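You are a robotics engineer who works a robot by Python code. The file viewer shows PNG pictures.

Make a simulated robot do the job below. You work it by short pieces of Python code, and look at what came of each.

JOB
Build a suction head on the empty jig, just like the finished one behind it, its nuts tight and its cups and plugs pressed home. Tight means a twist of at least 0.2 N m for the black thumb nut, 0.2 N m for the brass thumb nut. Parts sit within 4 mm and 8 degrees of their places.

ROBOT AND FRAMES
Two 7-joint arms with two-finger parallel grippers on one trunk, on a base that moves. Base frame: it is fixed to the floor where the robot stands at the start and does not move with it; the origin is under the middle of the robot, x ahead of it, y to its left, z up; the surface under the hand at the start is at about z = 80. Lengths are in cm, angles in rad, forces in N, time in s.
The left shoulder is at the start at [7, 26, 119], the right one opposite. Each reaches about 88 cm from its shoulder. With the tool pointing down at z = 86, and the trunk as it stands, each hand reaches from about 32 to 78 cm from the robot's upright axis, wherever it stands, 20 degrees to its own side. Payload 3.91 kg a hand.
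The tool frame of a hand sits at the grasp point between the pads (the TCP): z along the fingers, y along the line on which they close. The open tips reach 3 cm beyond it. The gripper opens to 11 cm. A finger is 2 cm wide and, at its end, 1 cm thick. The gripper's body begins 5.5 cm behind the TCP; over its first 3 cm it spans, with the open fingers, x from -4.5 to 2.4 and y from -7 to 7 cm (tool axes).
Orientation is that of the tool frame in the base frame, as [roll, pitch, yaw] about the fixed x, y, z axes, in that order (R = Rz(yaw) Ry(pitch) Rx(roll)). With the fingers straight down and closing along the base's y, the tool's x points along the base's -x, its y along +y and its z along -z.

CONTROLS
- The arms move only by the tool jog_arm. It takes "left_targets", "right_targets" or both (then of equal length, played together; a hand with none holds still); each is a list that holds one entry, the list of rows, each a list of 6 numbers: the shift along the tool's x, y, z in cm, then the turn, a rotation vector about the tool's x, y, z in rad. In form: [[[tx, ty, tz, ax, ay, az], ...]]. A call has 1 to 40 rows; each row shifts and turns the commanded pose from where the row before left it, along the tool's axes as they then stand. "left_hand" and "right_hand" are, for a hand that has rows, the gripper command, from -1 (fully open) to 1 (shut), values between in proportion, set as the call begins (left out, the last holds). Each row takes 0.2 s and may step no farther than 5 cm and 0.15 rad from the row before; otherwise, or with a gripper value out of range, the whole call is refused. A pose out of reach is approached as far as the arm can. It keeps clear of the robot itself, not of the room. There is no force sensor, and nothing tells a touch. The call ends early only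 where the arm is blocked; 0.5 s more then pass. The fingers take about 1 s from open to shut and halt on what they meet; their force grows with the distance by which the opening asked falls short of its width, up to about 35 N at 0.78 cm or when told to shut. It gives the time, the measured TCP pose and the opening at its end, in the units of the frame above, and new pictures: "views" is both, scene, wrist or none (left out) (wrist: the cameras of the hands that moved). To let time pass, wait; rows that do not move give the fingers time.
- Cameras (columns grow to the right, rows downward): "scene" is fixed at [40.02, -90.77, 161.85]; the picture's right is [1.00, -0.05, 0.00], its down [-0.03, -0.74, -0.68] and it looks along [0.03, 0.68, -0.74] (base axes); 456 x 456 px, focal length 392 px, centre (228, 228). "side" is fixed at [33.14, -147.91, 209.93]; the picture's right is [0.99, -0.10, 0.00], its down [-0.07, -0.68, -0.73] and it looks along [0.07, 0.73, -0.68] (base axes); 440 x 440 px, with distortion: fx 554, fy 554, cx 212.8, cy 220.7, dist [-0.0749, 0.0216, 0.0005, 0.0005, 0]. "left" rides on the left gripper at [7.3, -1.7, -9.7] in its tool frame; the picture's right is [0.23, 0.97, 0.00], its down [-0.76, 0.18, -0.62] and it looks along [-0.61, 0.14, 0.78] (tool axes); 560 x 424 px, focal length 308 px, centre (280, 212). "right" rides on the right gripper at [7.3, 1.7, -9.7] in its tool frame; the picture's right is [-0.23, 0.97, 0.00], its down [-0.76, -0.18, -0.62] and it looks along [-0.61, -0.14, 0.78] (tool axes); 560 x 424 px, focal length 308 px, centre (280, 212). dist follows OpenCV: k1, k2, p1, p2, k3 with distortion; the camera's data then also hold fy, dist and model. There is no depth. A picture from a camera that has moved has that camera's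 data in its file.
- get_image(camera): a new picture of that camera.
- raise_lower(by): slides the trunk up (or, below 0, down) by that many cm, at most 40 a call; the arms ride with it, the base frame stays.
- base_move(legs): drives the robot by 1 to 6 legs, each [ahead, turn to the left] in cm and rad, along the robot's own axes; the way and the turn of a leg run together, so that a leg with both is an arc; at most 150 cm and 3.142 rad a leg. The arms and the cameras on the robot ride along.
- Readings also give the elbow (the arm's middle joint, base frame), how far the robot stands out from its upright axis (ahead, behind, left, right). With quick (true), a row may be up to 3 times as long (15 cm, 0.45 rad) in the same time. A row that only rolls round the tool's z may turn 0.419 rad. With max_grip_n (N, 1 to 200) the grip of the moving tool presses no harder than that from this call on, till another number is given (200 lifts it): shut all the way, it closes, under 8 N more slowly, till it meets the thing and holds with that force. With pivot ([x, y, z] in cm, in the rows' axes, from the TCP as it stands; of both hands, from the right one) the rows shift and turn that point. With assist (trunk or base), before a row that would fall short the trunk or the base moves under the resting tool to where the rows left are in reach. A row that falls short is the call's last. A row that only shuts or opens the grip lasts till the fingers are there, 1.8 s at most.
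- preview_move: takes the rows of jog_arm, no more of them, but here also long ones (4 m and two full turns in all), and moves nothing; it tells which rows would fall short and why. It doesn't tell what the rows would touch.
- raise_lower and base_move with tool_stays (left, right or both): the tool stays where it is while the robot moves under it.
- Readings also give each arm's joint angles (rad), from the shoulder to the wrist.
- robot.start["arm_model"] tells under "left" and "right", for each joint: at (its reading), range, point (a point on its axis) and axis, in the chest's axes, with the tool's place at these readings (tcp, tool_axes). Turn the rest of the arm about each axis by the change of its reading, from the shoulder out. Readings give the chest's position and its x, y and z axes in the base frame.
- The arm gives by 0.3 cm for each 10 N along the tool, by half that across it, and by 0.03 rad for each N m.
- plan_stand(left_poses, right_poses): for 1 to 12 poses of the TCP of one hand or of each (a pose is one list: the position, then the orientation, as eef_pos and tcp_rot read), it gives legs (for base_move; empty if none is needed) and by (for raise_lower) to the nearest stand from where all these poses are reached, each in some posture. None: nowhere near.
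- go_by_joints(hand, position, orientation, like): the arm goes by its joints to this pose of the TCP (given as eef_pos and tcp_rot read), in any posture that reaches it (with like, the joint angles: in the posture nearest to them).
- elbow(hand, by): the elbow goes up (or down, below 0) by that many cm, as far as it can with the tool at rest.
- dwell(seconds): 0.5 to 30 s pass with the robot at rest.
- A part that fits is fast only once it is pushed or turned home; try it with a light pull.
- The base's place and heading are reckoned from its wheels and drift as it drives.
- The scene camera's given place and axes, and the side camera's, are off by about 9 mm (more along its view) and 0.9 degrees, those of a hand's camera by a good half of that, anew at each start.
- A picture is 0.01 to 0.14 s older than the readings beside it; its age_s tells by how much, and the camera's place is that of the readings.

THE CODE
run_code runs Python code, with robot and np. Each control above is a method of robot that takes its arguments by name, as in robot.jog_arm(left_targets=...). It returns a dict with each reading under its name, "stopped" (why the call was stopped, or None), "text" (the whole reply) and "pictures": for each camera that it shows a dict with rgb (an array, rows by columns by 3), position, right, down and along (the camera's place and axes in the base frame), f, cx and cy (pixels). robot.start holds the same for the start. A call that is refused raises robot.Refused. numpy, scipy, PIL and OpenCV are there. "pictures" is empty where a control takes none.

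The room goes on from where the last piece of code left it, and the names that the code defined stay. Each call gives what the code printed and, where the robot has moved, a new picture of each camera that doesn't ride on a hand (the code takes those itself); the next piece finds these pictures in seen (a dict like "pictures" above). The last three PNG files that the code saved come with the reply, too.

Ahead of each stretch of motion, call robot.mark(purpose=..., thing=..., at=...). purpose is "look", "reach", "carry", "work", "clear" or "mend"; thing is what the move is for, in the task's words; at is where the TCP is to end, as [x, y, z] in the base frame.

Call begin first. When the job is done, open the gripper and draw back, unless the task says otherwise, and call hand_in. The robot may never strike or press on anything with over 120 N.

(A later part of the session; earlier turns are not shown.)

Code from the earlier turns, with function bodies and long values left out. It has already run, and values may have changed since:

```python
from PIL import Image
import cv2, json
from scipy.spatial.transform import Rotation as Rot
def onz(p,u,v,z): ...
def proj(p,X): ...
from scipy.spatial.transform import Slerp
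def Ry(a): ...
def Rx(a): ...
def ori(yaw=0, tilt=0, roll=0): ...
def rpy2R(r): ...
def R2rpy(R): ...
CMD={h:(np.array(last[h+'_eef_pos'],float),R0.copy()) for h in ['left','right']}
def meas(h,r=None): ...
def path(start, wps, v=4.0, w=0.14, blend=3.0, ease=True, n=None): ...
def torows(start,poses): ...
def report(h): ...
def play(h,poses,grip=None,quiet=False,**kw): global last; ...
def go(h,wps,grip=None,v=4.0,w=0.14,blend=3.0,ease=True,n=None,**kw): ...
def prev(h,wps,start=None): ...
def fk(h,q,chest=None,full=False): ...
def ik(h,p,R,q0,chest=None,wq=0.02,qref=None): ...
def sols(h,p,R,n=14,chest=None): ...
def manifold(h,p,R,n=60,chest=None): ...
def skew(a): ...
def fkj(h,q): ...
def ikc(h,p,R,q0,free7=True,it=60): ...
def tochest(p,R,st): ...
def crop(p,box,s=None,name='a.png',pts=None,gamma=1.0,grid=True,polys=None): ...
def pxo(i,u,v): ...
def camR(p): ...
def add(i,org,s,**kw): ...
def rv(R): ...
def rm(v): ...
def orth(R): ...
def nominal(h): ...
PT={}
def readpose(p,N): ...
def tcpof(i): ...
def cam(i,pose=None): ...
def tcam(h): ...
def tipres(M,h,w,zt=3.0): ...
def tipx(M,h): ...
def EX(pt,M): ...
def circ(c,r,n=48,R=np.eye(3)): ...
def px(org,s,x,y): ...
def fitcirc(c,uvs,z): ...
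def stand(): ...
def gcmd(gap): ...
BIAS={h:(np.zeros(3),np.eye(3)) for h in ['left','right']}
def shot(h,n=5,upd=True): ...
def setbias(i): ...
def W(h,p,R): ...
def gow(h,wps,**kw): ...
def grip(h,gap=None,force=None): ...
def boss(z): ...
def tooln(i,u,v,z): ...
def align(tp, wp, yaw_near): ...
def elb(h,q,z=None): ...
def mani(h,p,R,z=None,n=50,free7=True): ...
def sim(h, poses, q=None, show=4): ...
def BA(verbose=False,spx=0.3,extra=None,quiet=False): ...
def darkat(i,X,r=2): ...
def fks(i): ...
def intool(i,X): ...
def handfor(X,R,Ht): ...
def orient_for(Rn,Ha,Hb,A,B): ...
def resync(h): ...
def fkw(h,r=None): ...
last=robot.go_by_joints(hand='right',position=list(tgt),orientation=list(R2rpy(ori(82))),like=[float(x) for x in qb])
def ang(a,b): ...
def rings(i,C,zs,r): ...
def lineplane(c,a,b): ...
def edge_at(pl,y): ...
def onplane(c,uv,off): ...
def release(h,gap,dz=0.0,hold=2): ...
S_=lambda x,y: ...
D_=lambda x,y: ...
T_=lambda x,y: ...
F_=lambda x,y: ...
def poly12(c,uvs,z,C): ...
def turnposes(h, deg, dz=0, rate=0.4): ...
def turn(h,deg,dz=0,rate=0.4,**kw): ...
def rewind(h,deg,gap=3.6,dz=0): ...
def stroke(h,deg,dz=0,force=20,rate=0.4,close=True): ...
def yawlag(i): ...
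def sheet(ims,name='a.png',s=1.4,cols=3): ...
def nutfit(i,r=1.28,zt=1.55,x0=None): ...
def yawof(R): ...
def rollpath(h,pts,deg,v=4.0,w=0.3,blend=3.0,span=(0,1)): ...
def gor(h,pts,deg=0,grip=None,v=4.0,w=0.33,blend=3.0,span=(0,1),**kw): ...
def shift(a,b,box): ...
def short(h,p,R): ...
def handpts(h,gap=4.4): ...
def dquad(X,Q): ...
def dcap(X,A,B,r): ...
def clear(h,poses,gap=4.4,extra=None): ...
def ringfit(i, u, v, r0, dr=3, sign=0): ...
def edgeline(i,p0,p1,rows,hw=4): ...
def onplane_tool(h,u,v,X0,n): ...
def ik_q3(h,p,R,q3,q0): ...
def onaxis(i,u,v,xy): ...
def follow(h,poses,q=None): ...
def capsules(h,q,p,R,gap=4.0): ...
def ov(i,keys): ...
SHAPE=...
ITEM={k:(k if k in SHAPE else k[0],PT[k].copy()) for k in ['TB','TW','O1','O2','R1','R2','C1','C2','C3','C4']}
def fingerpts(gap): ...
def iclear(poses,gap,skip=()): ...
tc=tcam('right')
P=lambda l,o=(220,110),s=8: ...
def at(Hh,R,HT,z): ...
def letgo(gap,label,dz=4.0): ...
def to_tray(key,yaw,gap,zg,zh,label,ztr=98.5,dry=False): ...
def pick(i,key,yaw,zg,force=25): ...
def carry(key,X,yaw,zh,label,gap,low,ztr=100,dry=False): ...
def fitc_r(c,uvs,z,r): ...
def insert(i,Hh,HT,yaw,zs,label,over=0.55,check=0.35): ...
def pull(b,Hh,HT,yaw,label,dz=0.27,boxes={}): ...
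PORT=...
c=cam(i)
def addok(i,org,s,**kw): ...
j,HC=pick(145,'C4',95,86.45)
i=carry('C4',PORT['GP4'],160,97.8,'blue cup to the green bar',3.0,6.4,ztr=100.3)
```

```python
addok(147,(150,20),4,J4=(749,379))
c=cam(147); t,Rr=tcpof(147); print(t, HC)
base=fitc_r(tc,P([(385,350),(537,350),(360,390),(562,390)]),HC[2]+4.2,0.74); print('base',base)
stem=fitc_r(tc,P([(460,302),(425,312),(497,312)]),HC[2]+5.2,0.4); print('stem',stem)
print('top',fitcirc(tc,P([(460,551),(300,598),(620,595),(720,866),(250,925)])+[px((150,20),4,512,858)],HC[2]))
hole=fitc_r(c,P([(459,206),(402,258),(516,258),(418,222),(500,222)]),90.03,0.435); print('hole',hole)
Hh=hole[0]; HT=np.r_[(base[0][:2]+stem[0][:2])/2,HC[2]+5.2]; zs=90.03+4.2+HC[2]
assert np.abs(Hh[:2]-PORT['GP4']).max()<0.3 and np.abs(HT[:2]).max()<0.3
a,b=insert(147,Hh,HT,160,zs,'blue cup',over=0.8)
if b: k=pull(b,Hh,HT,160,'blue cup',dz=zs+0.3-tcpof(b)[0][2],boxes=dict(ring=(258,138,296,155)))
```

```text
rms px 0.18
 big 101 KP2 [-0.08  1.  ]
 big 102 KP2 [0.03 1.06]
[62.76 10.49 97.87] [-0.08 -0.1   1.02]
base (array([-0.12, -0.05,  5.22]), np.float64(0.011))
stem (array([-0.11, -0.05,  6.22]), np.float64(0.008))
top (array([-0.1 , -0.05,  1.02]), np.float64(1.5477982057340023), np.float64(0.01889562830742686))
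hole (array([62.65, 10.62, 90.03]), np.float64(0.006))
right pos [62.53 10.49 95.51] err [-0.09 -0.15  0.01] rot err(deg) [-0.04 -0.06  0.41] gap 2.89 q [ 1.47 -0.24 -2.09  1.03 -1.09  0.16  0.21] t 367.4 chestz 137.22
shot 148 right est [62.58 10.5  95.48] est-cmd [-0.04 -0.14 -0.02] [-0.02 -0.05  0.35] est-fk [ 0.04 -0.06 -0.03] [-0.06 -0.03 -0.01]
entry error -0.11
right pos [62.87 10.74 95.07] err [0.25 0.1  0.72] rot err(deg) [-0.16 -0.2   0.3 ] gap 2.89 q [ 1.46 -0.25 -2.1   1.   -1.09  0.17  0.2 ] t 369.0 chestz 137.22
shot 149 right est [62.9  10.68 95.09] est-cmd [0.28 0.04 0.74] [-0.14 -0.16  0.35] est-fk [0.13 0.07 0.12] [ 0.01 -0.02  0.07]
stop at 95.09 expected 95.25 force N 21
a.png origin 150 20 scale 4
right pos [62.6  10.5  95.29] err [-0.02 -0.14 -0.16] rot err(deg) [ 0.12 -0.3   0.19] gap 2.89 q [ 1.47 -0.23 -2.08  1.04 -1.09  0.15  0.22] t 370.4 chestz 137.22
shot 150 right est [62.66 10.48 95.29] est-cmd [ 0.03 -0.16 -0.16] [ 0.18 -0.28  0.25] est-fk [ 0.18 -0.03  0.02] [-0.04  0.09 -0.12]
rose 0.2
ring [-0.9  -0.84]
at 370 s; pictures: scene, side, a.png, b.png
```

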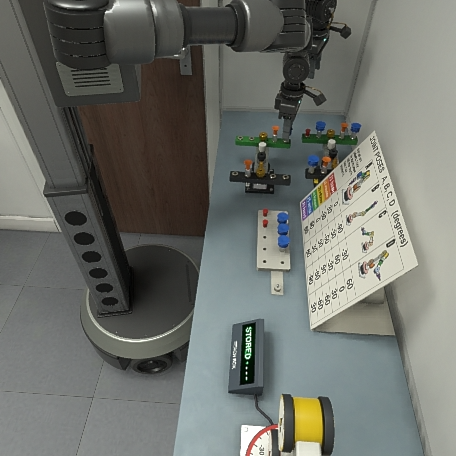

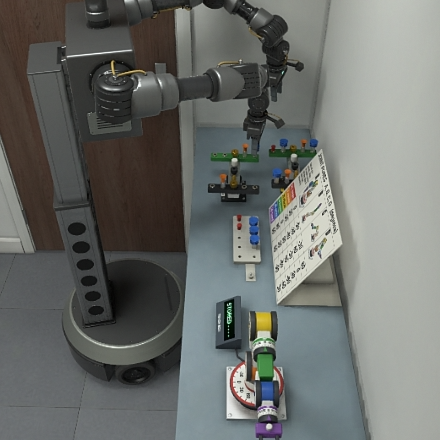

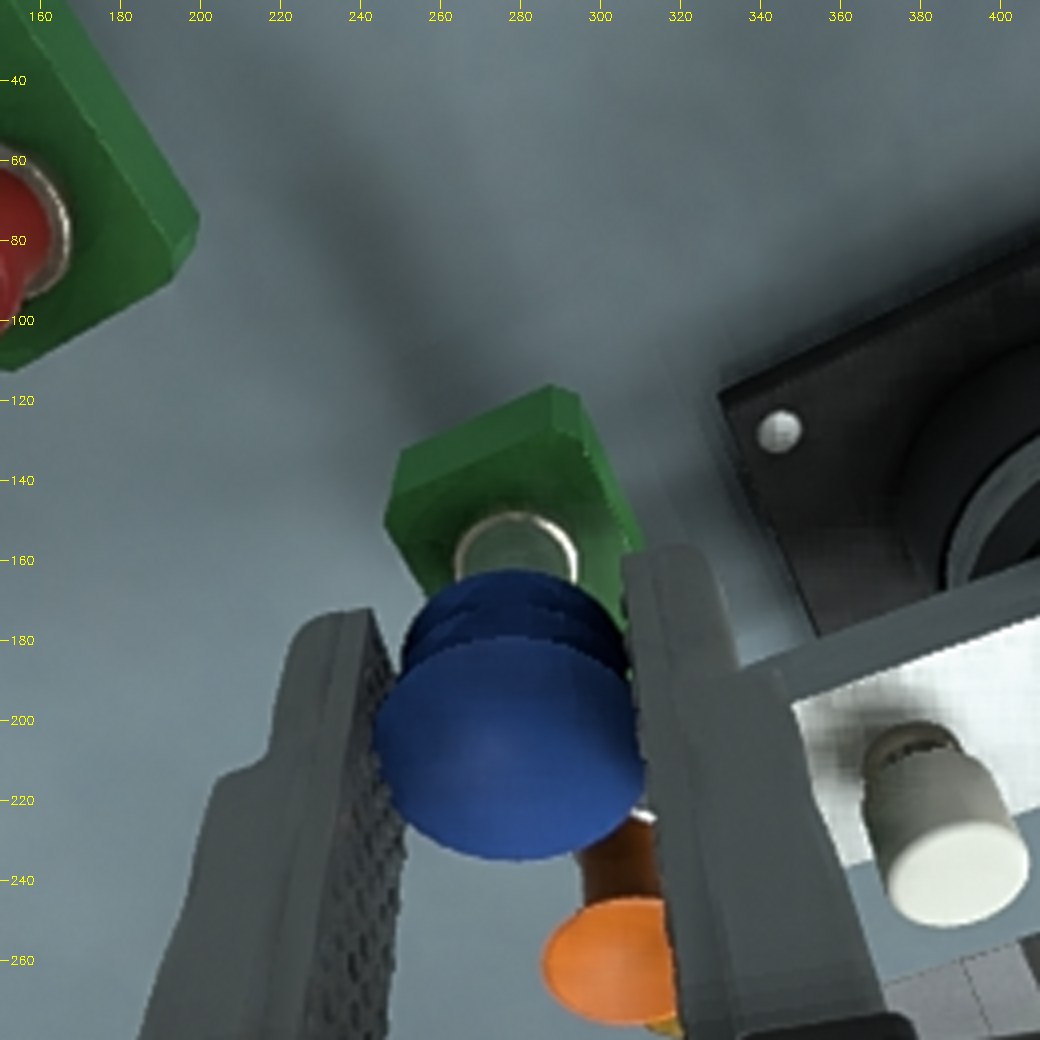

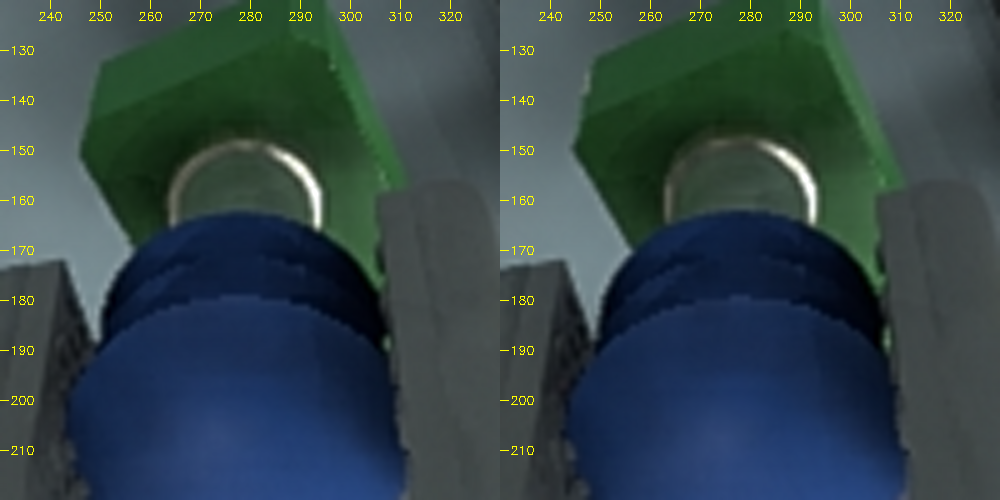

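```python
ITEM['C4']=('C',np.array([62.65,10.62,94.22]))
j=letgo(4.0,'blue cup',dz=3.5); crop(j,(150,20,410,280),4,'b.png')
to_tray('R2',84,2.6,84.6,89.3,'red plug in the tray',ztr=99.5,dry=True)
```

```text
shot 151 right est [62.72 10.58 98.9 ] est-cmd [ 0.1  -0.05 -0.05] [-0.15  0.04  0.26] est-fk [ 0.09  0.09 -0.07] [ 0.03  0.1  -0.02]
b.png origin 150 20 scale 4
{}
items {}
0 [62.26  9.58 99.25] q [ 1.54 -0.18 -2.02  1.16 -1.15  0.15  0.27] elbow [ 54.95 -11.06 134.88] m 0.22 j2 e 0.00
14 [ 54.2  -13.12  89.15] q [ 1.26  0.45 -1.92  1.78 -1.15 -0.37  1.51] elbow [ 54.13 -34.57 125.34] m 0.32 j5 e 0.00
elbow y range -34.6795592198115 -11.057642411911308
descent:
items {'R2': (0.49, 9), 'NB': (1.51, 6), 'bKP2': (1.02, 9), 'bKP3': (0.72, 9), 'bKP4': (0.55, 9), 'bK': (0.84, 9)}
{}
at 372 s; pictures: scene, side, b.png
```

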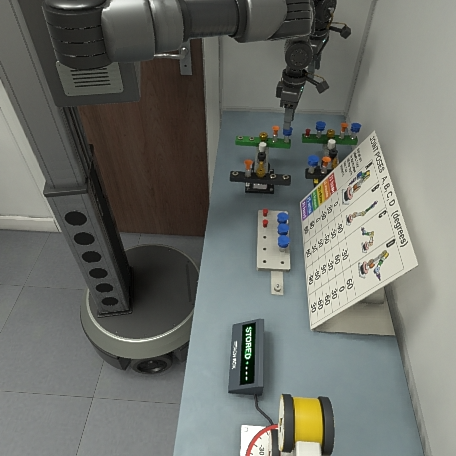

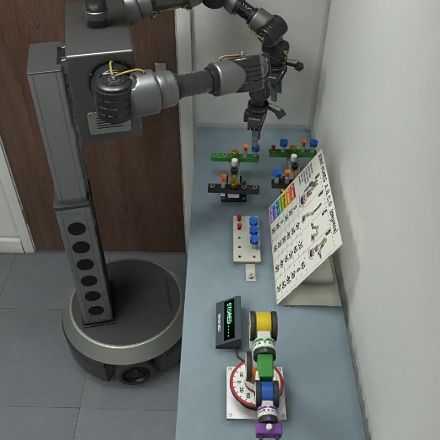

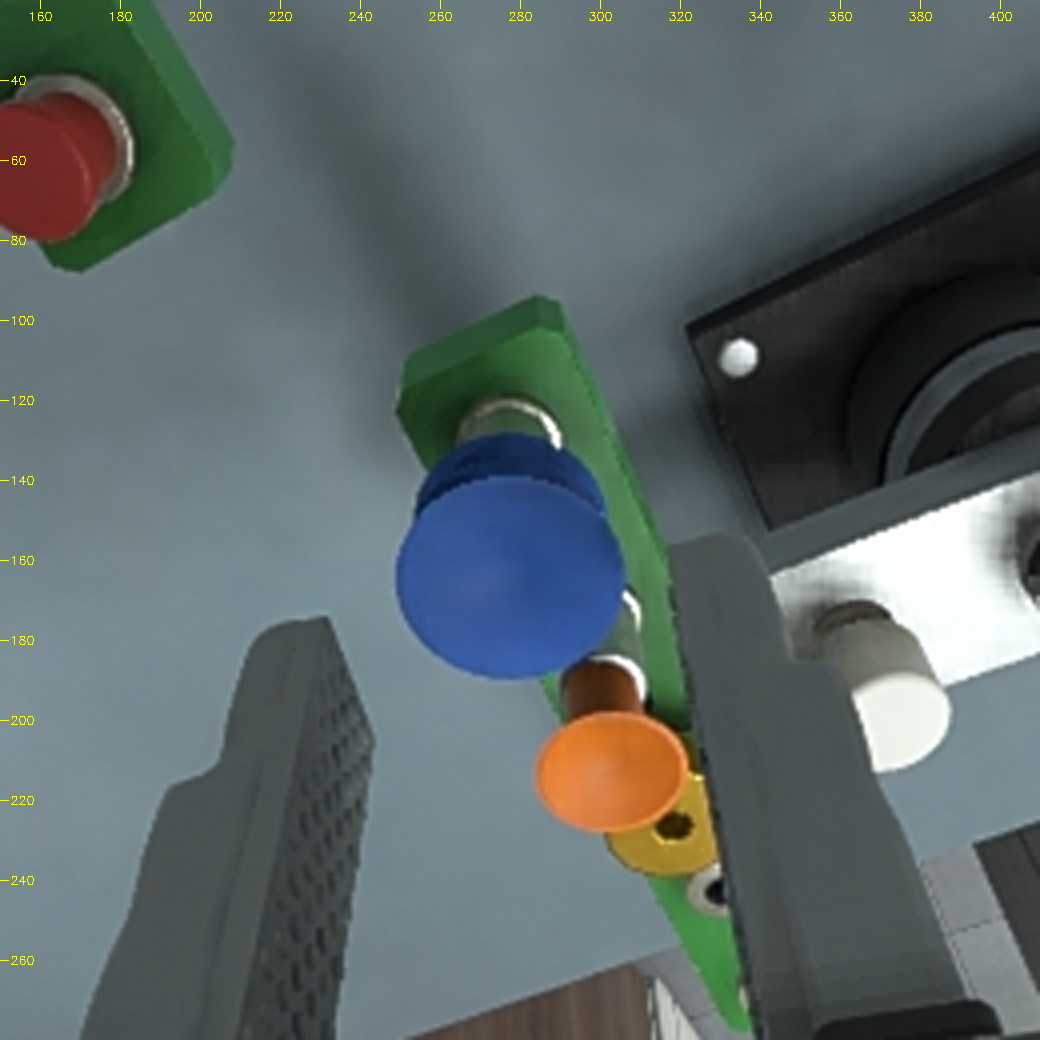

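```python
i=to_tray('R2',84,2.6,84.8,89.3,'red plug in the tray',ztr=99.5)
c=cam(i); print({k:((proj(c,PT[k])-[150,40])*4).round(0) for k in ('C3','R2','R1','J1','J3')})
```

```text
{}
items {}
0 [62.26  9.58 99.25] q [ 1.54 -0.18 -2.02  1.16 -1.15  0.15  0.27] elbow [ 54.95 -11.06 134.88] m 0.22 j2 e 0.00
14 [ 54.2  -13.12  89.15] q [ 1.26  0.45 -1.92  1.78 -1.15 -0.37  1.51] elbow [ 54.13 -34.57 125.34] m 0.32 j5 e 0.00
elbow y range -34.6795592198115 -11.057642411911308
descent:
items {'R2': (0.49, 9), 'NB': (1.51, 6), 'bKP2': (1.05, 9), 'bKP3': (0.76, 9), 'bKP4': (0.6, 9), 'bK': (0.88, 9)}
{}
right pos [ 54.31 -13.38  89.25] err [ 0.11 -0.26  0.1 ] rot err(deg) [-0.36 -0.11  0.14] gap 2.59 q [ 1.36  0.43 -2.04  1.83 -1.08 -0.32  1.58] t 375.4 chestz 135.7
shot 152 right est [ 54.35 -13.33  89.23] est-cmd [ 0.15 -0.21  0.08] [-0.3  -0.09  0.19] est-fk [ 0.08  0.06 -0.02] [-0.01  0.08  0.07]
a.png origin 150 40 scale 4
{'C3': array([ 34., 297.]), 'R2': array([515., 450.]), 'R1': array([439., 145.]), 'J1': array([889., 844.]), 'J3': array([549., 897.])}
at 375 s; pictures: scene, side, a.png
```

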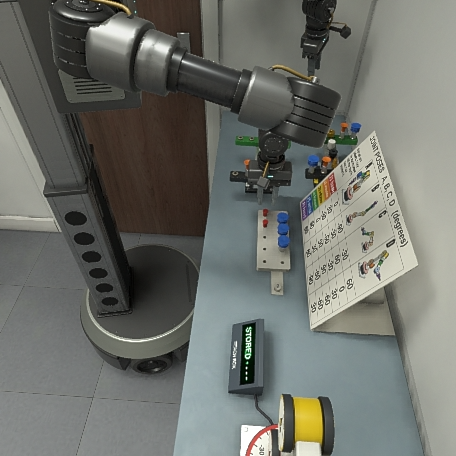

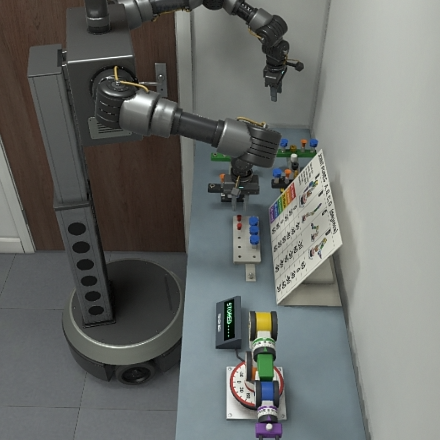

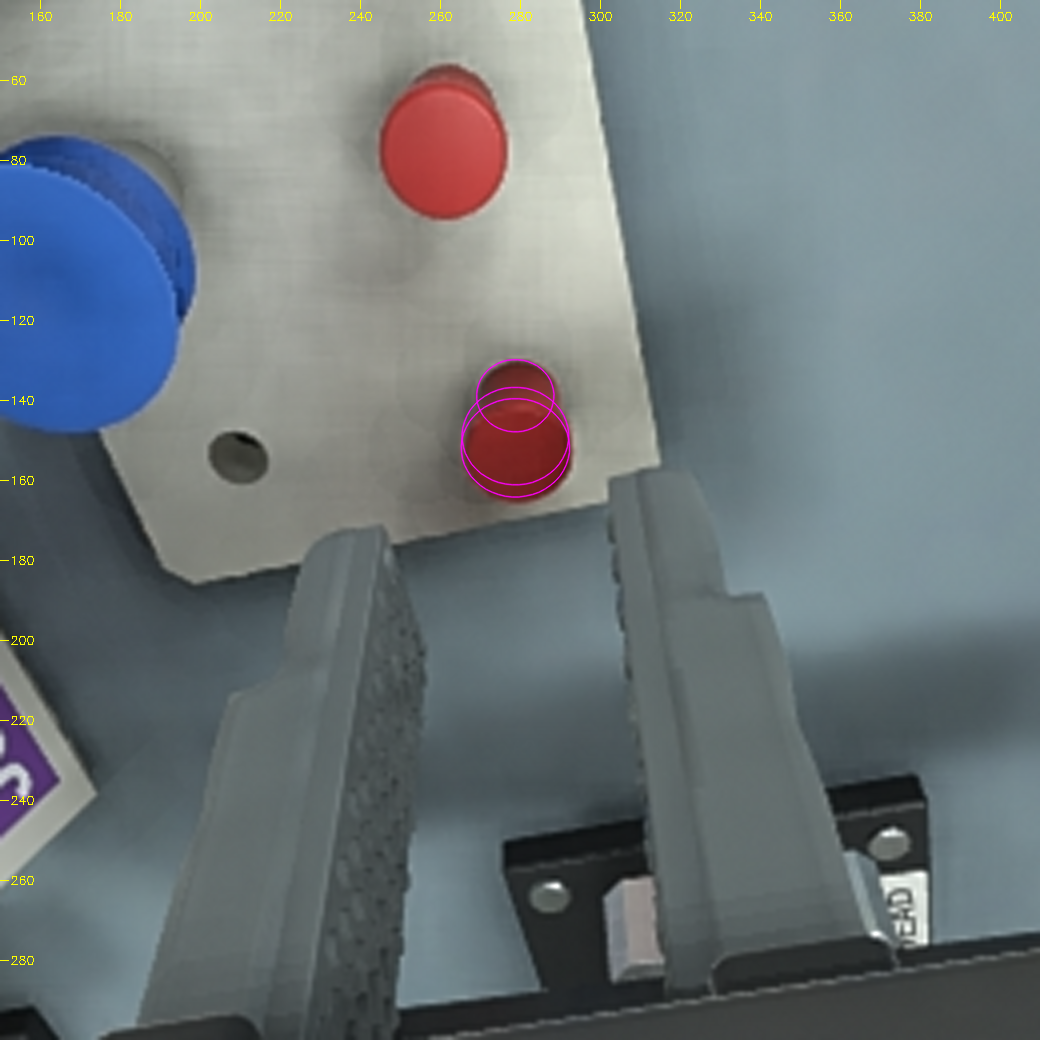

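```python
addok(152,(150,40),4,R2=(518,451),R1=(443,151),J1=(889,843),J3=(549,896))
j,HR=pick(152,'R2',84,84.8)
def carry(key,X,yaw,zh,label,gap,low,ztr=100,dry=False,lift=8,rad=0.8):
    p,R=CMD['right']; Rp=ori(yaw)
    BIAS['right']=(np.array([0.08,-0.1,0.1]),np.eye(3))
    ps=[(p+[0,0,0.5],R),(p+[0,0,1.5],R),(p+[0,0,3.2],R)]
    d=np.array([X[0]-p[0],X[1]-p[1],0]); L=np.linalg.norm(d); d/=L
    ztr=max(ztr,zh+2.5)
    wps=[(p+[0,0,lift],R),(np.array([p[0],p[1],ztr])+d*min(L*0.3,5),Slerp([0,1],Rot.from_matrix([R,Rp]))(0.3).as_matrix()),W('right',(X[0],X[1],ztr),Rp),W('right',(X[0],X[1],zh),Rp)]
    ps+=path(ps[-1],wps,v=3.6,w=0.147)
    fine=[(a[0]*(1-s)+b[0]*s,b[1]) for a,b in zip(ps[2:-1],ps[3:]) for s in (.33,.66,1)]
    ex=np.array([[0,0,low,0.5]]); clear('right',ps,gap,ex); iclear(fine,gap,skip=(key,)); sim('right',ps,show=100)
    # the held part against the others
    kind=ITEM[key][0]; top=low-1.0+SHAPE[kind][-1][1]; worst={}
    prof=[(top-z,r) for z1,z0,r in SHAPE[kind] for z in (z1,z0)]+[(low,0.4)]
    for a,b in fine:
        for zt,r in prof:
            C=a+b@[0,0,zt]
            for k,(kd,t_) in ITEM.items():
                if k==key: continue
                for z1,z0,r2 in SHAPE[kd]:
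                    dz=max(C[2]-t_[2]-z1,t_[2]+z0-C[2]); dr=np.hypot(*(C[:2]-t_[:2]))-r-r2
                    dd=np.hypot(dz,dr) if dz>0 and dr>0 else max(dz,dr); worst[k]=min(worst.get(k,9),round(float(dd),2))
    print('held part',{k:v for k,v in worst.items() if v<1.6})
    if dry: return
    robot.mark(purpose='carry',thing=label,at=[round(X[0],1),round(X[1],1),round(zh,1)])
    play('right',ps)
    i=shot('right'); crop(i,(150,20,410,280),4,'a.png'); crop(i,(220,110,340,230),8,'b.png'); return i
carry('R2',PORT['GP1'],110,96.0,'red plug to the green bar',1.5,4.6,ztr=100.5,dry=True,lift=12)
```

```text
rms px 0.18
 big 101 KP2 [-0.07  1.  ]
 big 102 KP2 [0.02 1.08]
right pos [ 54.26 -13.38  84.77] err [ 0.09 -0.33  0.12] rot err(deg) [-0.12 -0.14  0.35] gap 2.59 q [ 1.27  0.41 -2.05  1.71 -1.   -0.35  1.48] t 376.8 chestz 135.7
right pos [ 54.28 -13.38  84.82] err [ 0.11 -0.33  0.17] rot err(deg) [-0.24 -0.13  0.35] gap 1.46 q [ 1.27  0.41 -2.05  1.71 -1.   -0.35  1.48] t 377.7 chestz 135.7
shot 153 right est [ 54.3  -13.29  84.79] est-cmd [ 0.13 -0.24  0.14] [-0.21 -0.15  0.34] est-fk [0.03 0.09 0.03] [ 0.01 -0.04 -0.  ]
top in tool [ 0.02 -0.04  1.76]
g.png origin 220 110 scale 8
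{}
items {}
0 [ 54.17 -13.05  85.15] q [ 1.28  0.41 -2.05  1.72 -1.01 -0.35  1.49] elbow [ 54.52 -33.32 123.96] m 0.45 j5 e 0.00
16 [48.31 12.7  95.9 ] q [ 1.47 -0.25 -1.95  1.53 -1.22 -0.09  1.55] elbow [ 53.61  -8.5  130.88] m 0.15 j2 e 0.00
elbow y range -34.50377846000613 -8.495983977499984
held part {'bGP1': 1.25}
at 378 s; pictures: scene, side, g.png
```

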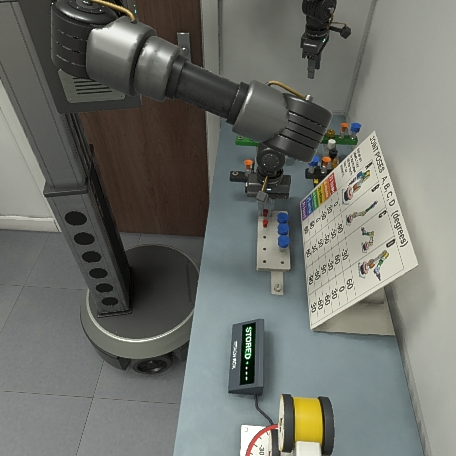

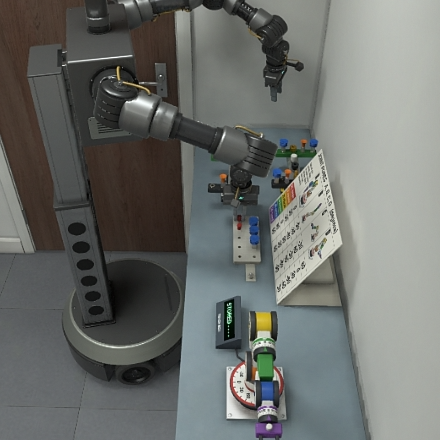

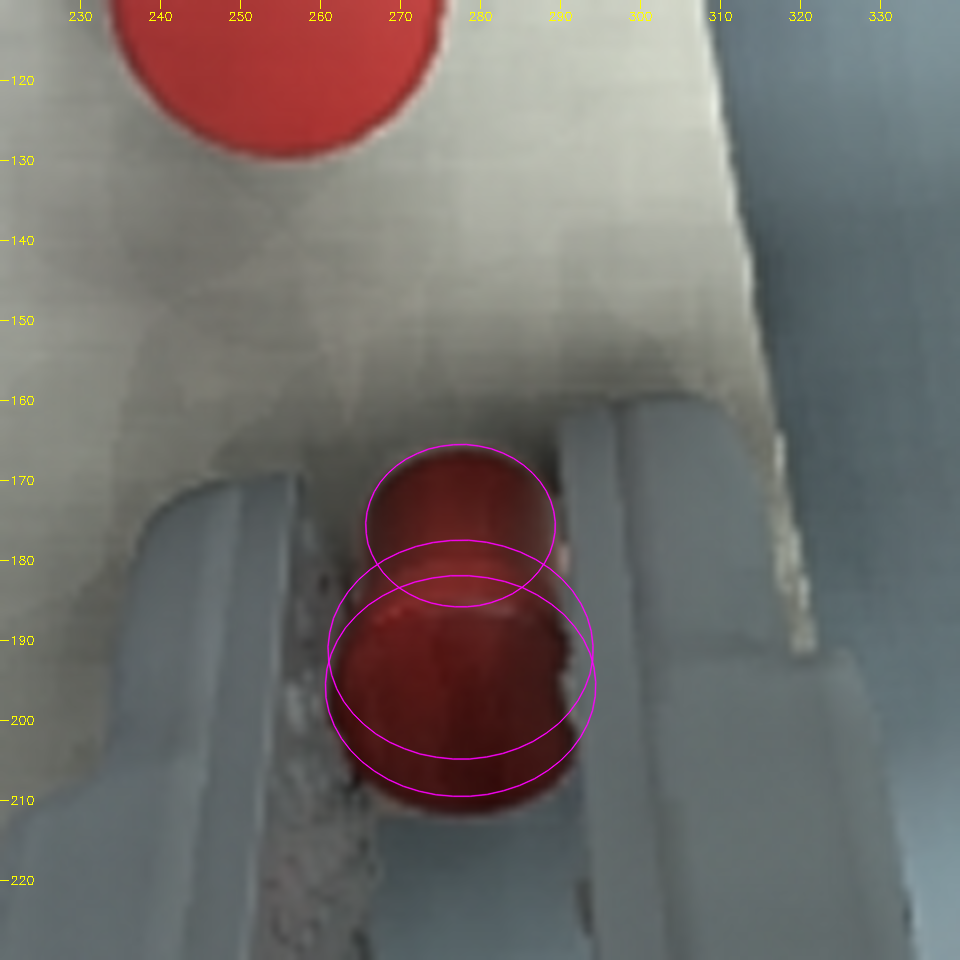

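```python
i=carry('R2',PORT['GP1'],110,96.0,'red plug to the green bar',1.5,4.6,ztr=100.5,lift=12)
c=cam(i); print({k:((proj(c,PT[k])-[150,20])*4).round(0) for k in ('J1','J2','J3','J4')})
```

```text
{}
items {}
0 [ 54.17 -13.05  85.15] q [ 1.28  0.41 -2.05  1.72 -1.01 -0.35  1.49] elbow [ 54.52 -33.32 123.96] m 0.45 j5 e 0.00
16 [48.31 12.7  95.9 ] q [ 1.47 -0.25 -1.95  1.53 -1.22 -0.09  1.55] elbow [ 53.61  -8.5  130.88] m 0.15 j2 e 0.00
elbow y range -34.50377846000613 -8.495983977499984
held part {'bGP1': 1.25}
right pos [48.34 12.6  95.74] err [ 0.03 -0.1  -0.16] rot err(deg) [-0.04 -0.23  0.1 ] gap 1.46 q [ 1.49 -0.26 -1.98  1.55 -1.18 -0.07  1.57] t 381.6 chestz 135.74
shot 154 right est [48.29 12.59 95.84] est-cmd [-0.02 -0.11 -0.06] [ 0.01 -0.28  0.08] est-fk [ 0.17 -0.   -0.01] [-0.01 -0.14 -0.06]
a.png origin 150 20 scale 4
b.png origin 220 110 scale 8
{'J1': array([ 495., -782.]), 'J2': array([380.,  29.]), 'J3': array([ -92., -996.]), 'J4': array([-54., -86.])}
at 382 s; pictures: scene, side, a.png, b.png
```

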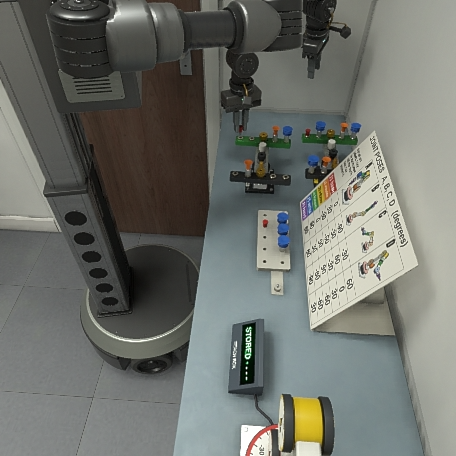

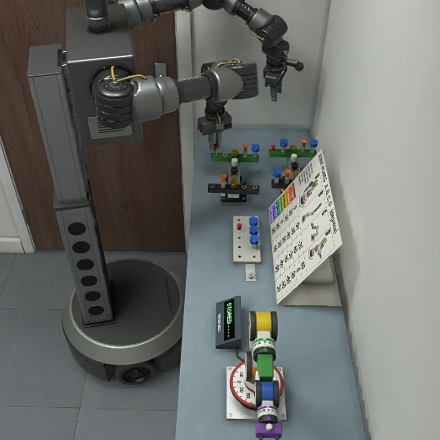

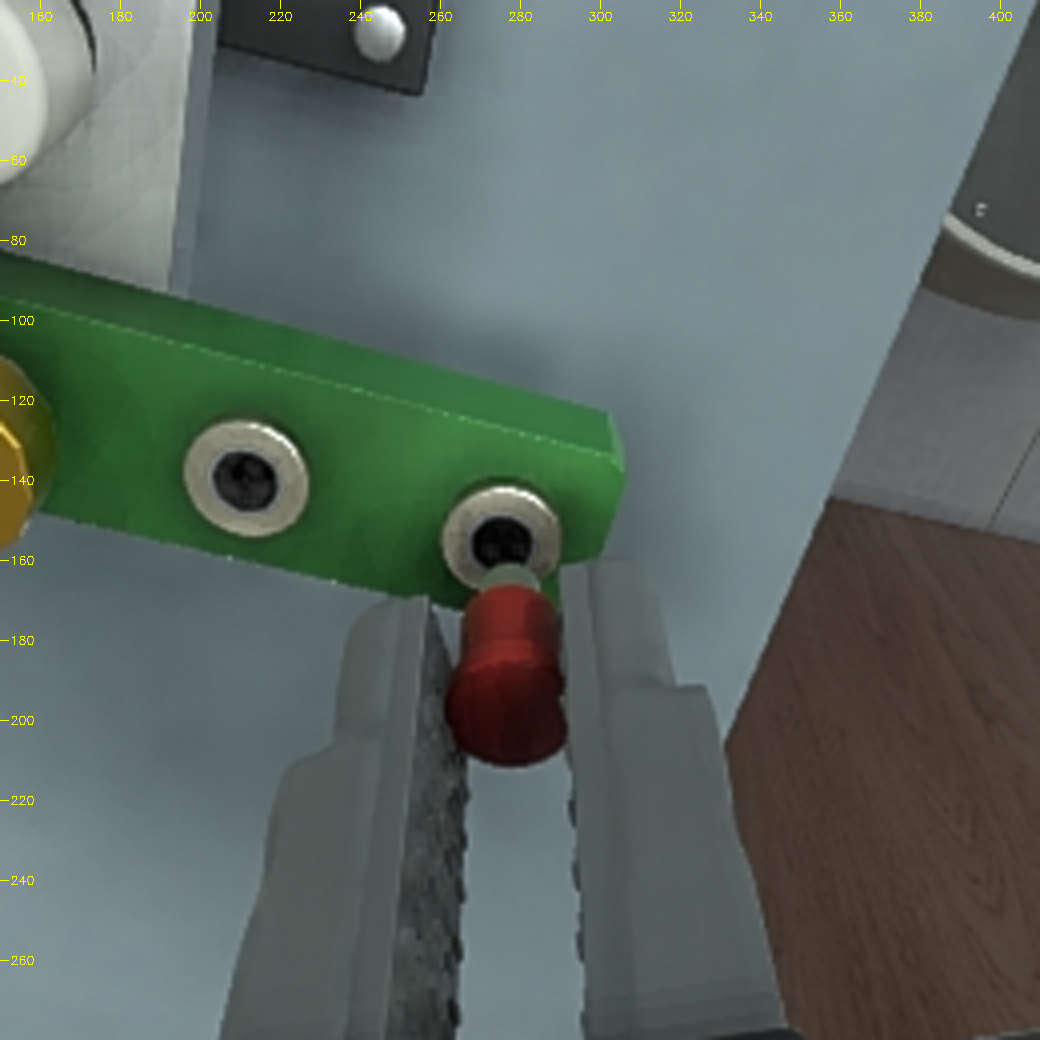

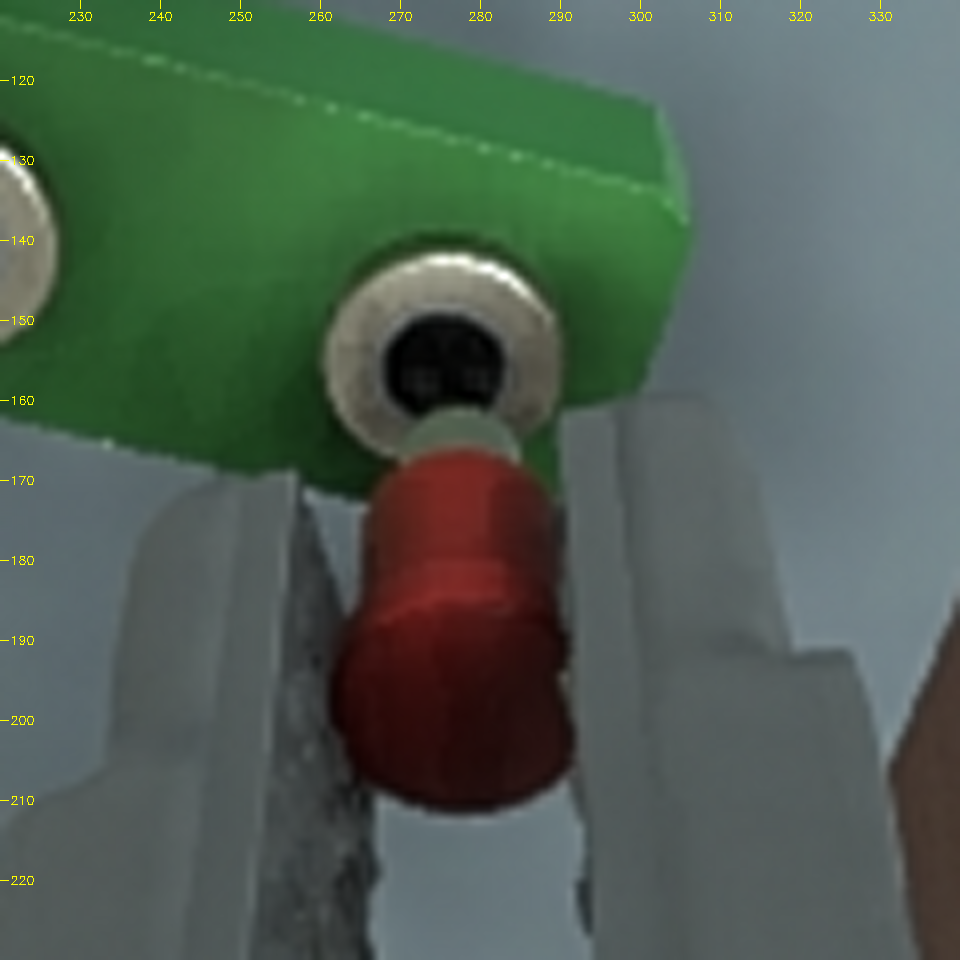

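```python
addok(154,(150,20),4,J2=(380,34))
c=cam(154); t,Rr=tcpof(154); zsh=tcpof(153)[0][2]-81.2; print(t, HR,zsh)
base=fitc_r(tc,P([(461,446),(410,461),(512,461),(372,505),(551,505)]),zsh,0.6); print('base',base)
stem=fitc_r(tc,P([(461,407),(425,417),(497,417),(403,448),(519,448)]),zsh+1.0,0.4); print('stem',stem)
print('top',fitcirc(tc,P([(463,813),(380,788),(550,785),(332,695),(455,598),(520,612)]),HR[2]))
hole=fitc_r(c,P([(443,313),(383,368),(504,368),(401,329),(486,329)]),90.03,0.435); print('hole',hole)
Hh=hole[0]; HT=np.r_[(base[0][:2]+stem[0][:2])/2,zsh+1]; zs=90.03+zsh
assert np.abs(Hh[:2]-PORT['GP1']).max()<0.3 and np.abs(HT[:2]).max()<0.3
a,b=insert(154,Hh,HT,110,zs,'red plug',over=0.75)
if b: k=pull(b,Hh,HT,110,'red plug',dz=zs+0.3-tcpof(b)[0][2],boxes=dict(ring=(258,152,290,168)))
```

```text
rms px 0.18
 big 101 KP2 [-0.07  1.  ]
 big 102 KP2 [0.02 1.07]
[48.3  12.53 95.84] [ 0.02 -0.04  1.76] 3.591066566553806
base (array([-0.  , -0.03,  3.59]), np.float64(0.011))
stem (array([-0.07, -0.04,  4.59]), np.float64(0.004))
top (array([-0.08, -0.04,  1.76]), np.float64(0.75604047103635), np.float64(0.010480062547856606))
hole (array([48.48, 12.6 , 90.03]), np.float64(0.009))
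right pos [48.47 12.48 94.15] err [ 0.   -0.24  0.12] rot err(deg) [0.16 0.12 0.12] gap 1.46 q [ 1.46 -0.26 -2.    1.5  -1.16 -0.08  1.53] t 383.6 chestz 135.74
shot 155 right est [48.44 12.5  94.11] est-cmd [-0.03 -0.22  0.08] [0.08 0.11 0.17] est-fk [-0.02 -0.02 -0.07] [ 0.08  0.11 -0.06]
entry error 0.14
right pos [48.29 12.69 93.24] err [-0.18 -0.03  0.31] rot err(deg) [0.32 0.17 0.18] gap 1.46 q [ 1.44 -0.26 -2.01  1.49 -1.15 -0.09  1.51] t 385.0 chestz 135.86
shot 156 right est [48.31 12.7  93.21] est-cmd [-0.15 -0.02  0.27] [0.3  0.2  0.17] est-fk [-0.03  0.06 -0.1 ] [-0.06  0.03 -0.09]
stop at 93.21 expected 93.62 force N 11
a.png origin 150 20 scale 4
right pos [48.55 12.46 94.17] err [ 0.08 -0.26  0.19] rot err(deg) [-0.25 -0.09  0.18] gap 1.46 q [ 1.45 -0.26 -2.    1.5  -1.17 -0.08  1.53] t 386.5 chestz 135.85
shot 157 right est [48.55 12.48 94.2 ] est-cmd [ 0.08 -0.25  0.21] [-0.24 -0.1   0.18] est-fk [ 0.08 -0.03  0.03] [0.08 0.06 0.06]
rose 0.99
Traceback (most recent call last):
  File "code184", line 11, in <module>
    if b: k=pull(b,Hh,HT,110,'red plug',dz=zs+0.3-tcpof(b)[0][2],boxes=dict(ring=(258,152,290,168)))
            ~~~~^^^^^^^^^^^^^^^^^^^^^^^^^^^^^^^^^^^^^^^^^^^^^^^^^^^^^^^^^^^^^^^^^^^^^^^^^^^^^^^^^^^^
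  File "code164", line 18, in pull
    for nm,bx in boxes.items(): print(nm,shift(b,k,bx))
                                         ~~~~~^^^^^^^^
  File "code100", line 10, in shift
    w=np.eye(2,3,dtype=np.float32); cv2.findTransformECC(f(a),f(b),w,cv2.MOTION_TRANSLATION,(3,100,1e-6),None,1); return w[:,2]
                                    ~~~~~~~~~~~~~~~~~~~~^^^^^^^^^^^^^^^^^^^^^^^^^^^^^^^^^^^^^^^^^^^^^^^^^^^^^^^^
cv2.error: OpenCV(4.12.0) /io/opencv/modules/video/src/ecc.cpp:589: error: (-7:Iterations do not converge) The algorithm stopped before its convergence. The correlation is going to be minimized. Images may be uncorrelated or non-overlapped in function 'findTransformECC'
at 386 s; pictures: scene, side, a.png, b.png
```

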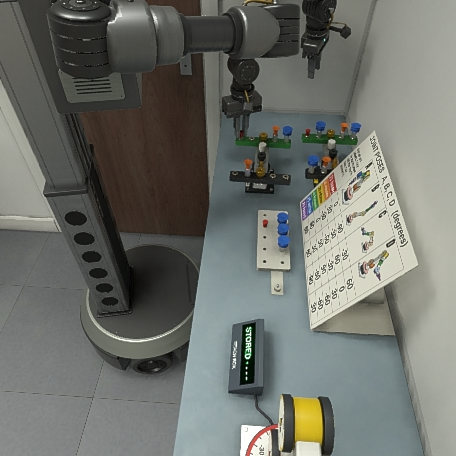

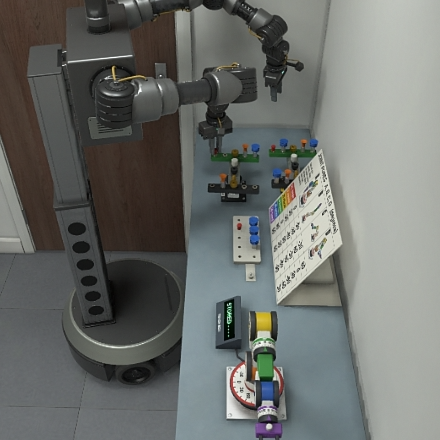

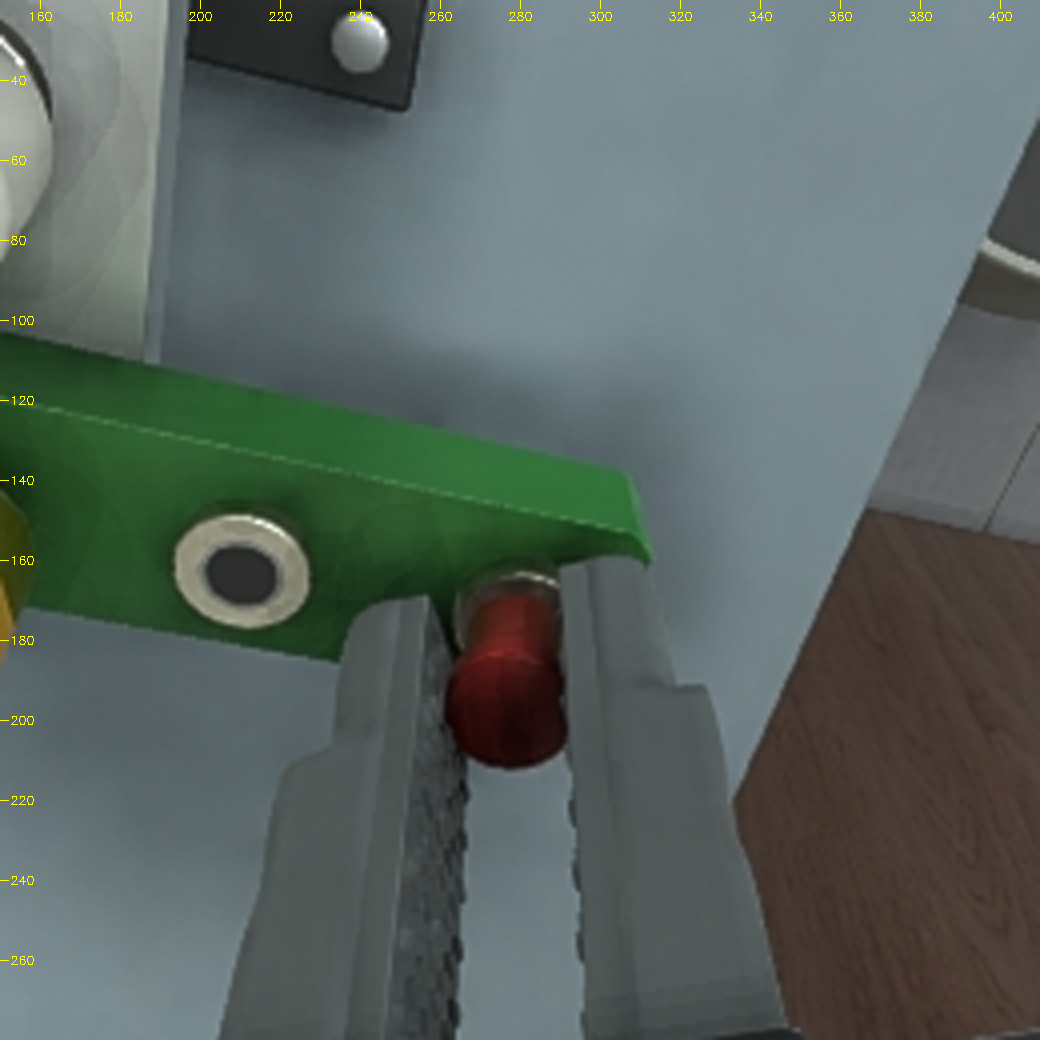

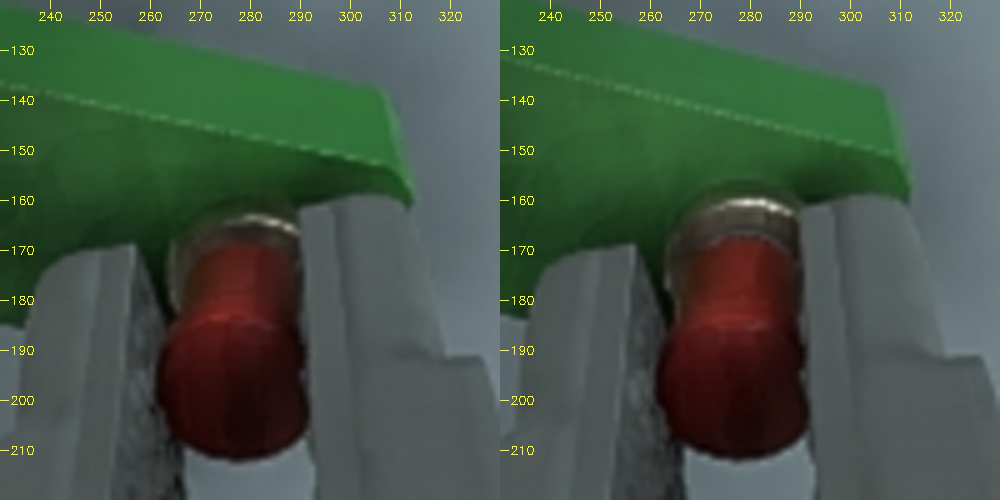

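```python
def pull(b,Hh,HT,yaw,label,z,box=(230,120,330,220)):
    robot.mark(purpose='work',thing='light pull on the '+label,at=[round(Hh[0],1),round(Hh[1],1),round(z,1)])
    gow('right',[at(Hh,ori(yaw),HT,z)],v=0.5)
    k=shot('right'); print('rose',(tcpof(k)[0][2]-tcpof(b)[0][2]).round(2),'to',tcpof(k)[0][2].round(2),'asked',round(z,2))
    a_=crop(b,box,5,None); b_=crop(k,box,5,None); Image.fromarray(np.hstack([a_,b_])).save('b.png')
    return k
b0=b
robot.mark(purpose='work',thing='press the red plug home',at=[48.5,12.6,93.2])
gow('right',[at(Hh,ori(110),HT,92.3)],v=0.35)
b=shot('right'); print(tcpof(b)[0])
Image.fromarray(np.hstack([crop(b0,(245,140,315,220),7,None),crop(b,(245,140,315,220),7,None)])).save('a.png')
k=pull(b,Hh,HT,110,'red plug',zs+0.25)
```

```text
right pos [48.33 12.89 92.94] err [-0.14  0.17  0.58] rot err(deg) [0.35 0.25 0.18] gap 1.46 q [ 1.42 -0.27 -2.02  1.47 -1.14 -0.09  1.5 ] t 388.1 chestz 135.8
shot 158 right est [48.26 12.93 92.88] est-cmd [-0.21  0.21  0.52] [0.38 0.23 0.23] est-fk [0.06 0.17 0.14] [ 0.08 -0.11 -0.12]
[48.26 12.93 92.88]
right pos [48.51 12.28 93.97] err [ 0.04 -0.44  0.04] rot err(deg) [-0.31 -0.11  0.18] gap 1.46 q [ 1.45 -0.26 -2.    1.5  -1.17 -0.09  1.52] t 389.3 chestz 135.74
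shot 159 right est [48.54 12.33 94.07] est-cmd [ 0.08 -0.39  0.14] [-0.25 -0.13  0.13] est-fk [ 0.11 -0.08  0.  ] [ 0.05  0.03 -0.07]
rose 1.19 to 94.07 asked 93.87
at 389 s; pictures: scene, side, a.png, b.png
```

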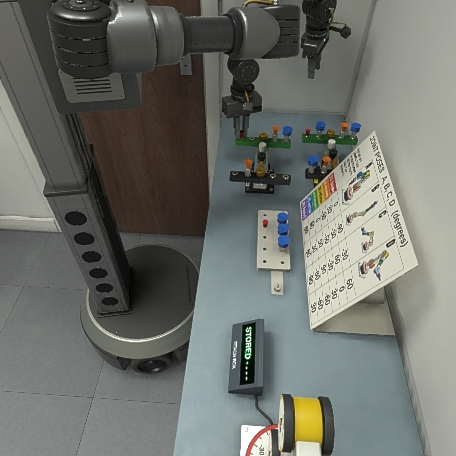

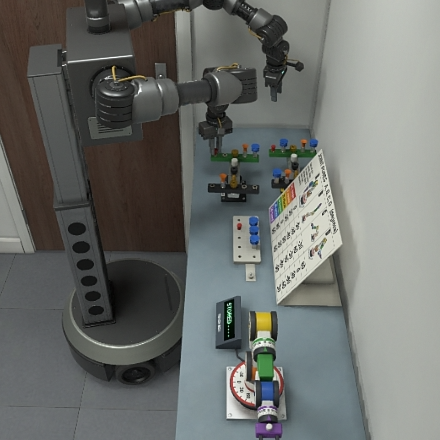

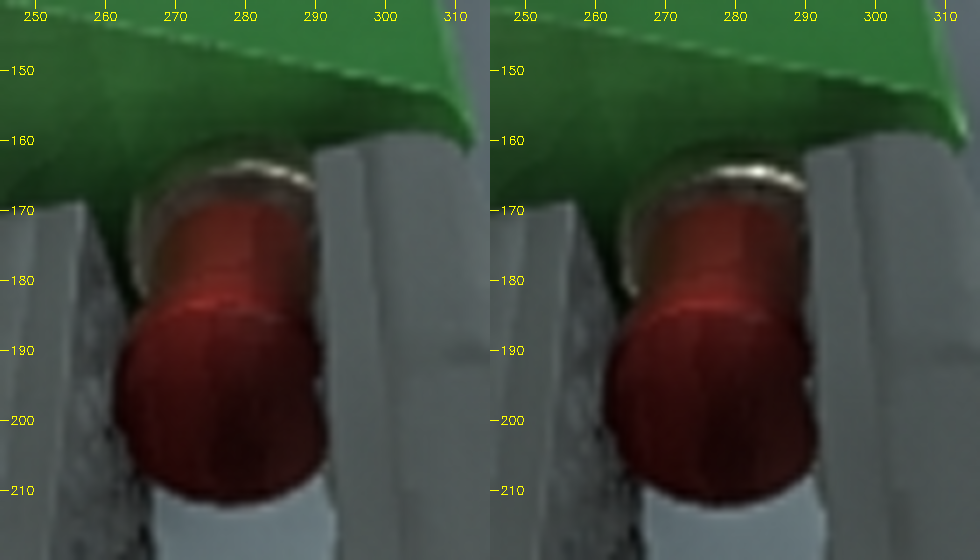

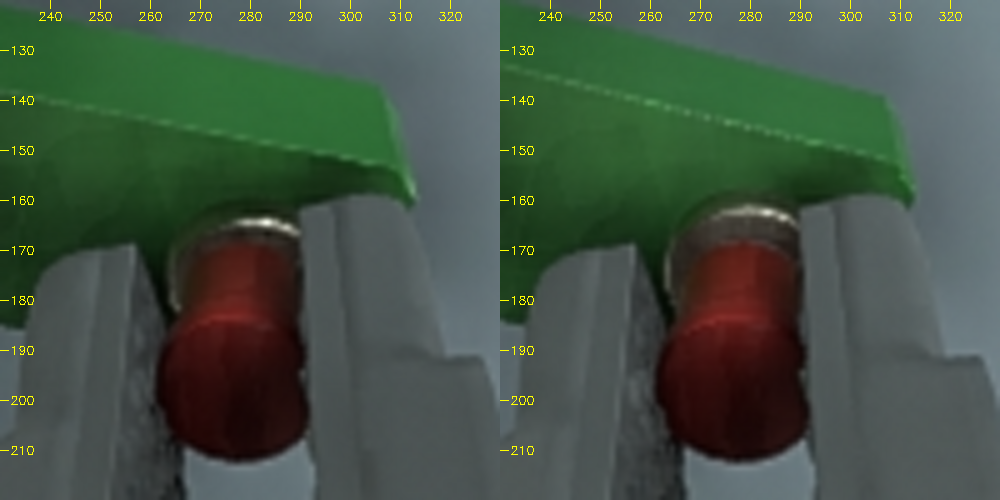

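```python
ims=[crop(j,(255,145,300,190),8,None) for j in (154,155,156,157,158,159)]
for im,j in zip(ims,(154,155,156,157,158,159)): cv2.putText(im,f'{j} z{tcpof(j)[0][2]:.2f}',(30,350),0,0.8,(255,255,0),2)
Image.fromarray(np.vstack([np.hstack(ims[:3]),np.hstack(ims[3:])])).save('a.png')
for j in (154,155,156,157,158,159):
    c=cam(j); u=proj(c,np.array([51.99,12.09,90.03])); e,_=ringfit(j,u[0],u[1],(8,7.3),dr=3.5,sign=1); e,_=ringfit(j,e[0],e[1],(e[2],e[3]),dr=2,sign=1)
    u2=proj(c,PT['J2']); e2,_=ringfit(j,u2[0],u2[1],7,dr=3,sign=-1)
    print(j,tcpof(j)[0],'GP2',onz(c,e[0],e[1],90.03),'J2 res',e2[:2]-u2)
s_=shot('scene'); crop(s_,(220,100,310,200),10,'b.png')
crop(6,(0,0,560,424),2,'c.png')
```

```text
154 [48.3  12.53 95.84] GP2 [52.06 12.07 90.03] J2 res [-0.06 -0.  ]
155 [48.44 12.5  94.11] GP2 [51.92 12.05 90.03] J2 res [ 0.89 -0.06]
156 [48.31 12.7  93.21] GP2 [51.94 12.12 90.03] J2 res [1.   0.51]
157 [48.55 12.48 94.2 ] GP2 [52.06 12.18 90.03] J2 res [-0.07  1.22]
158 [48.26 12.93 92.88] GP2 [52.07 12.09 90.03] J2 res [0.06 2.06]
159 [48.54 12.33 94.07] GP2 [52.01 12.05 90.03] J2 res [ 0.52 -0.02]
shot 160 scene
b.png origin 220 100 scale 10
c.png origin 0 0 scale 2
at 389 s; pictures: a.png, b.png, c.png
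```

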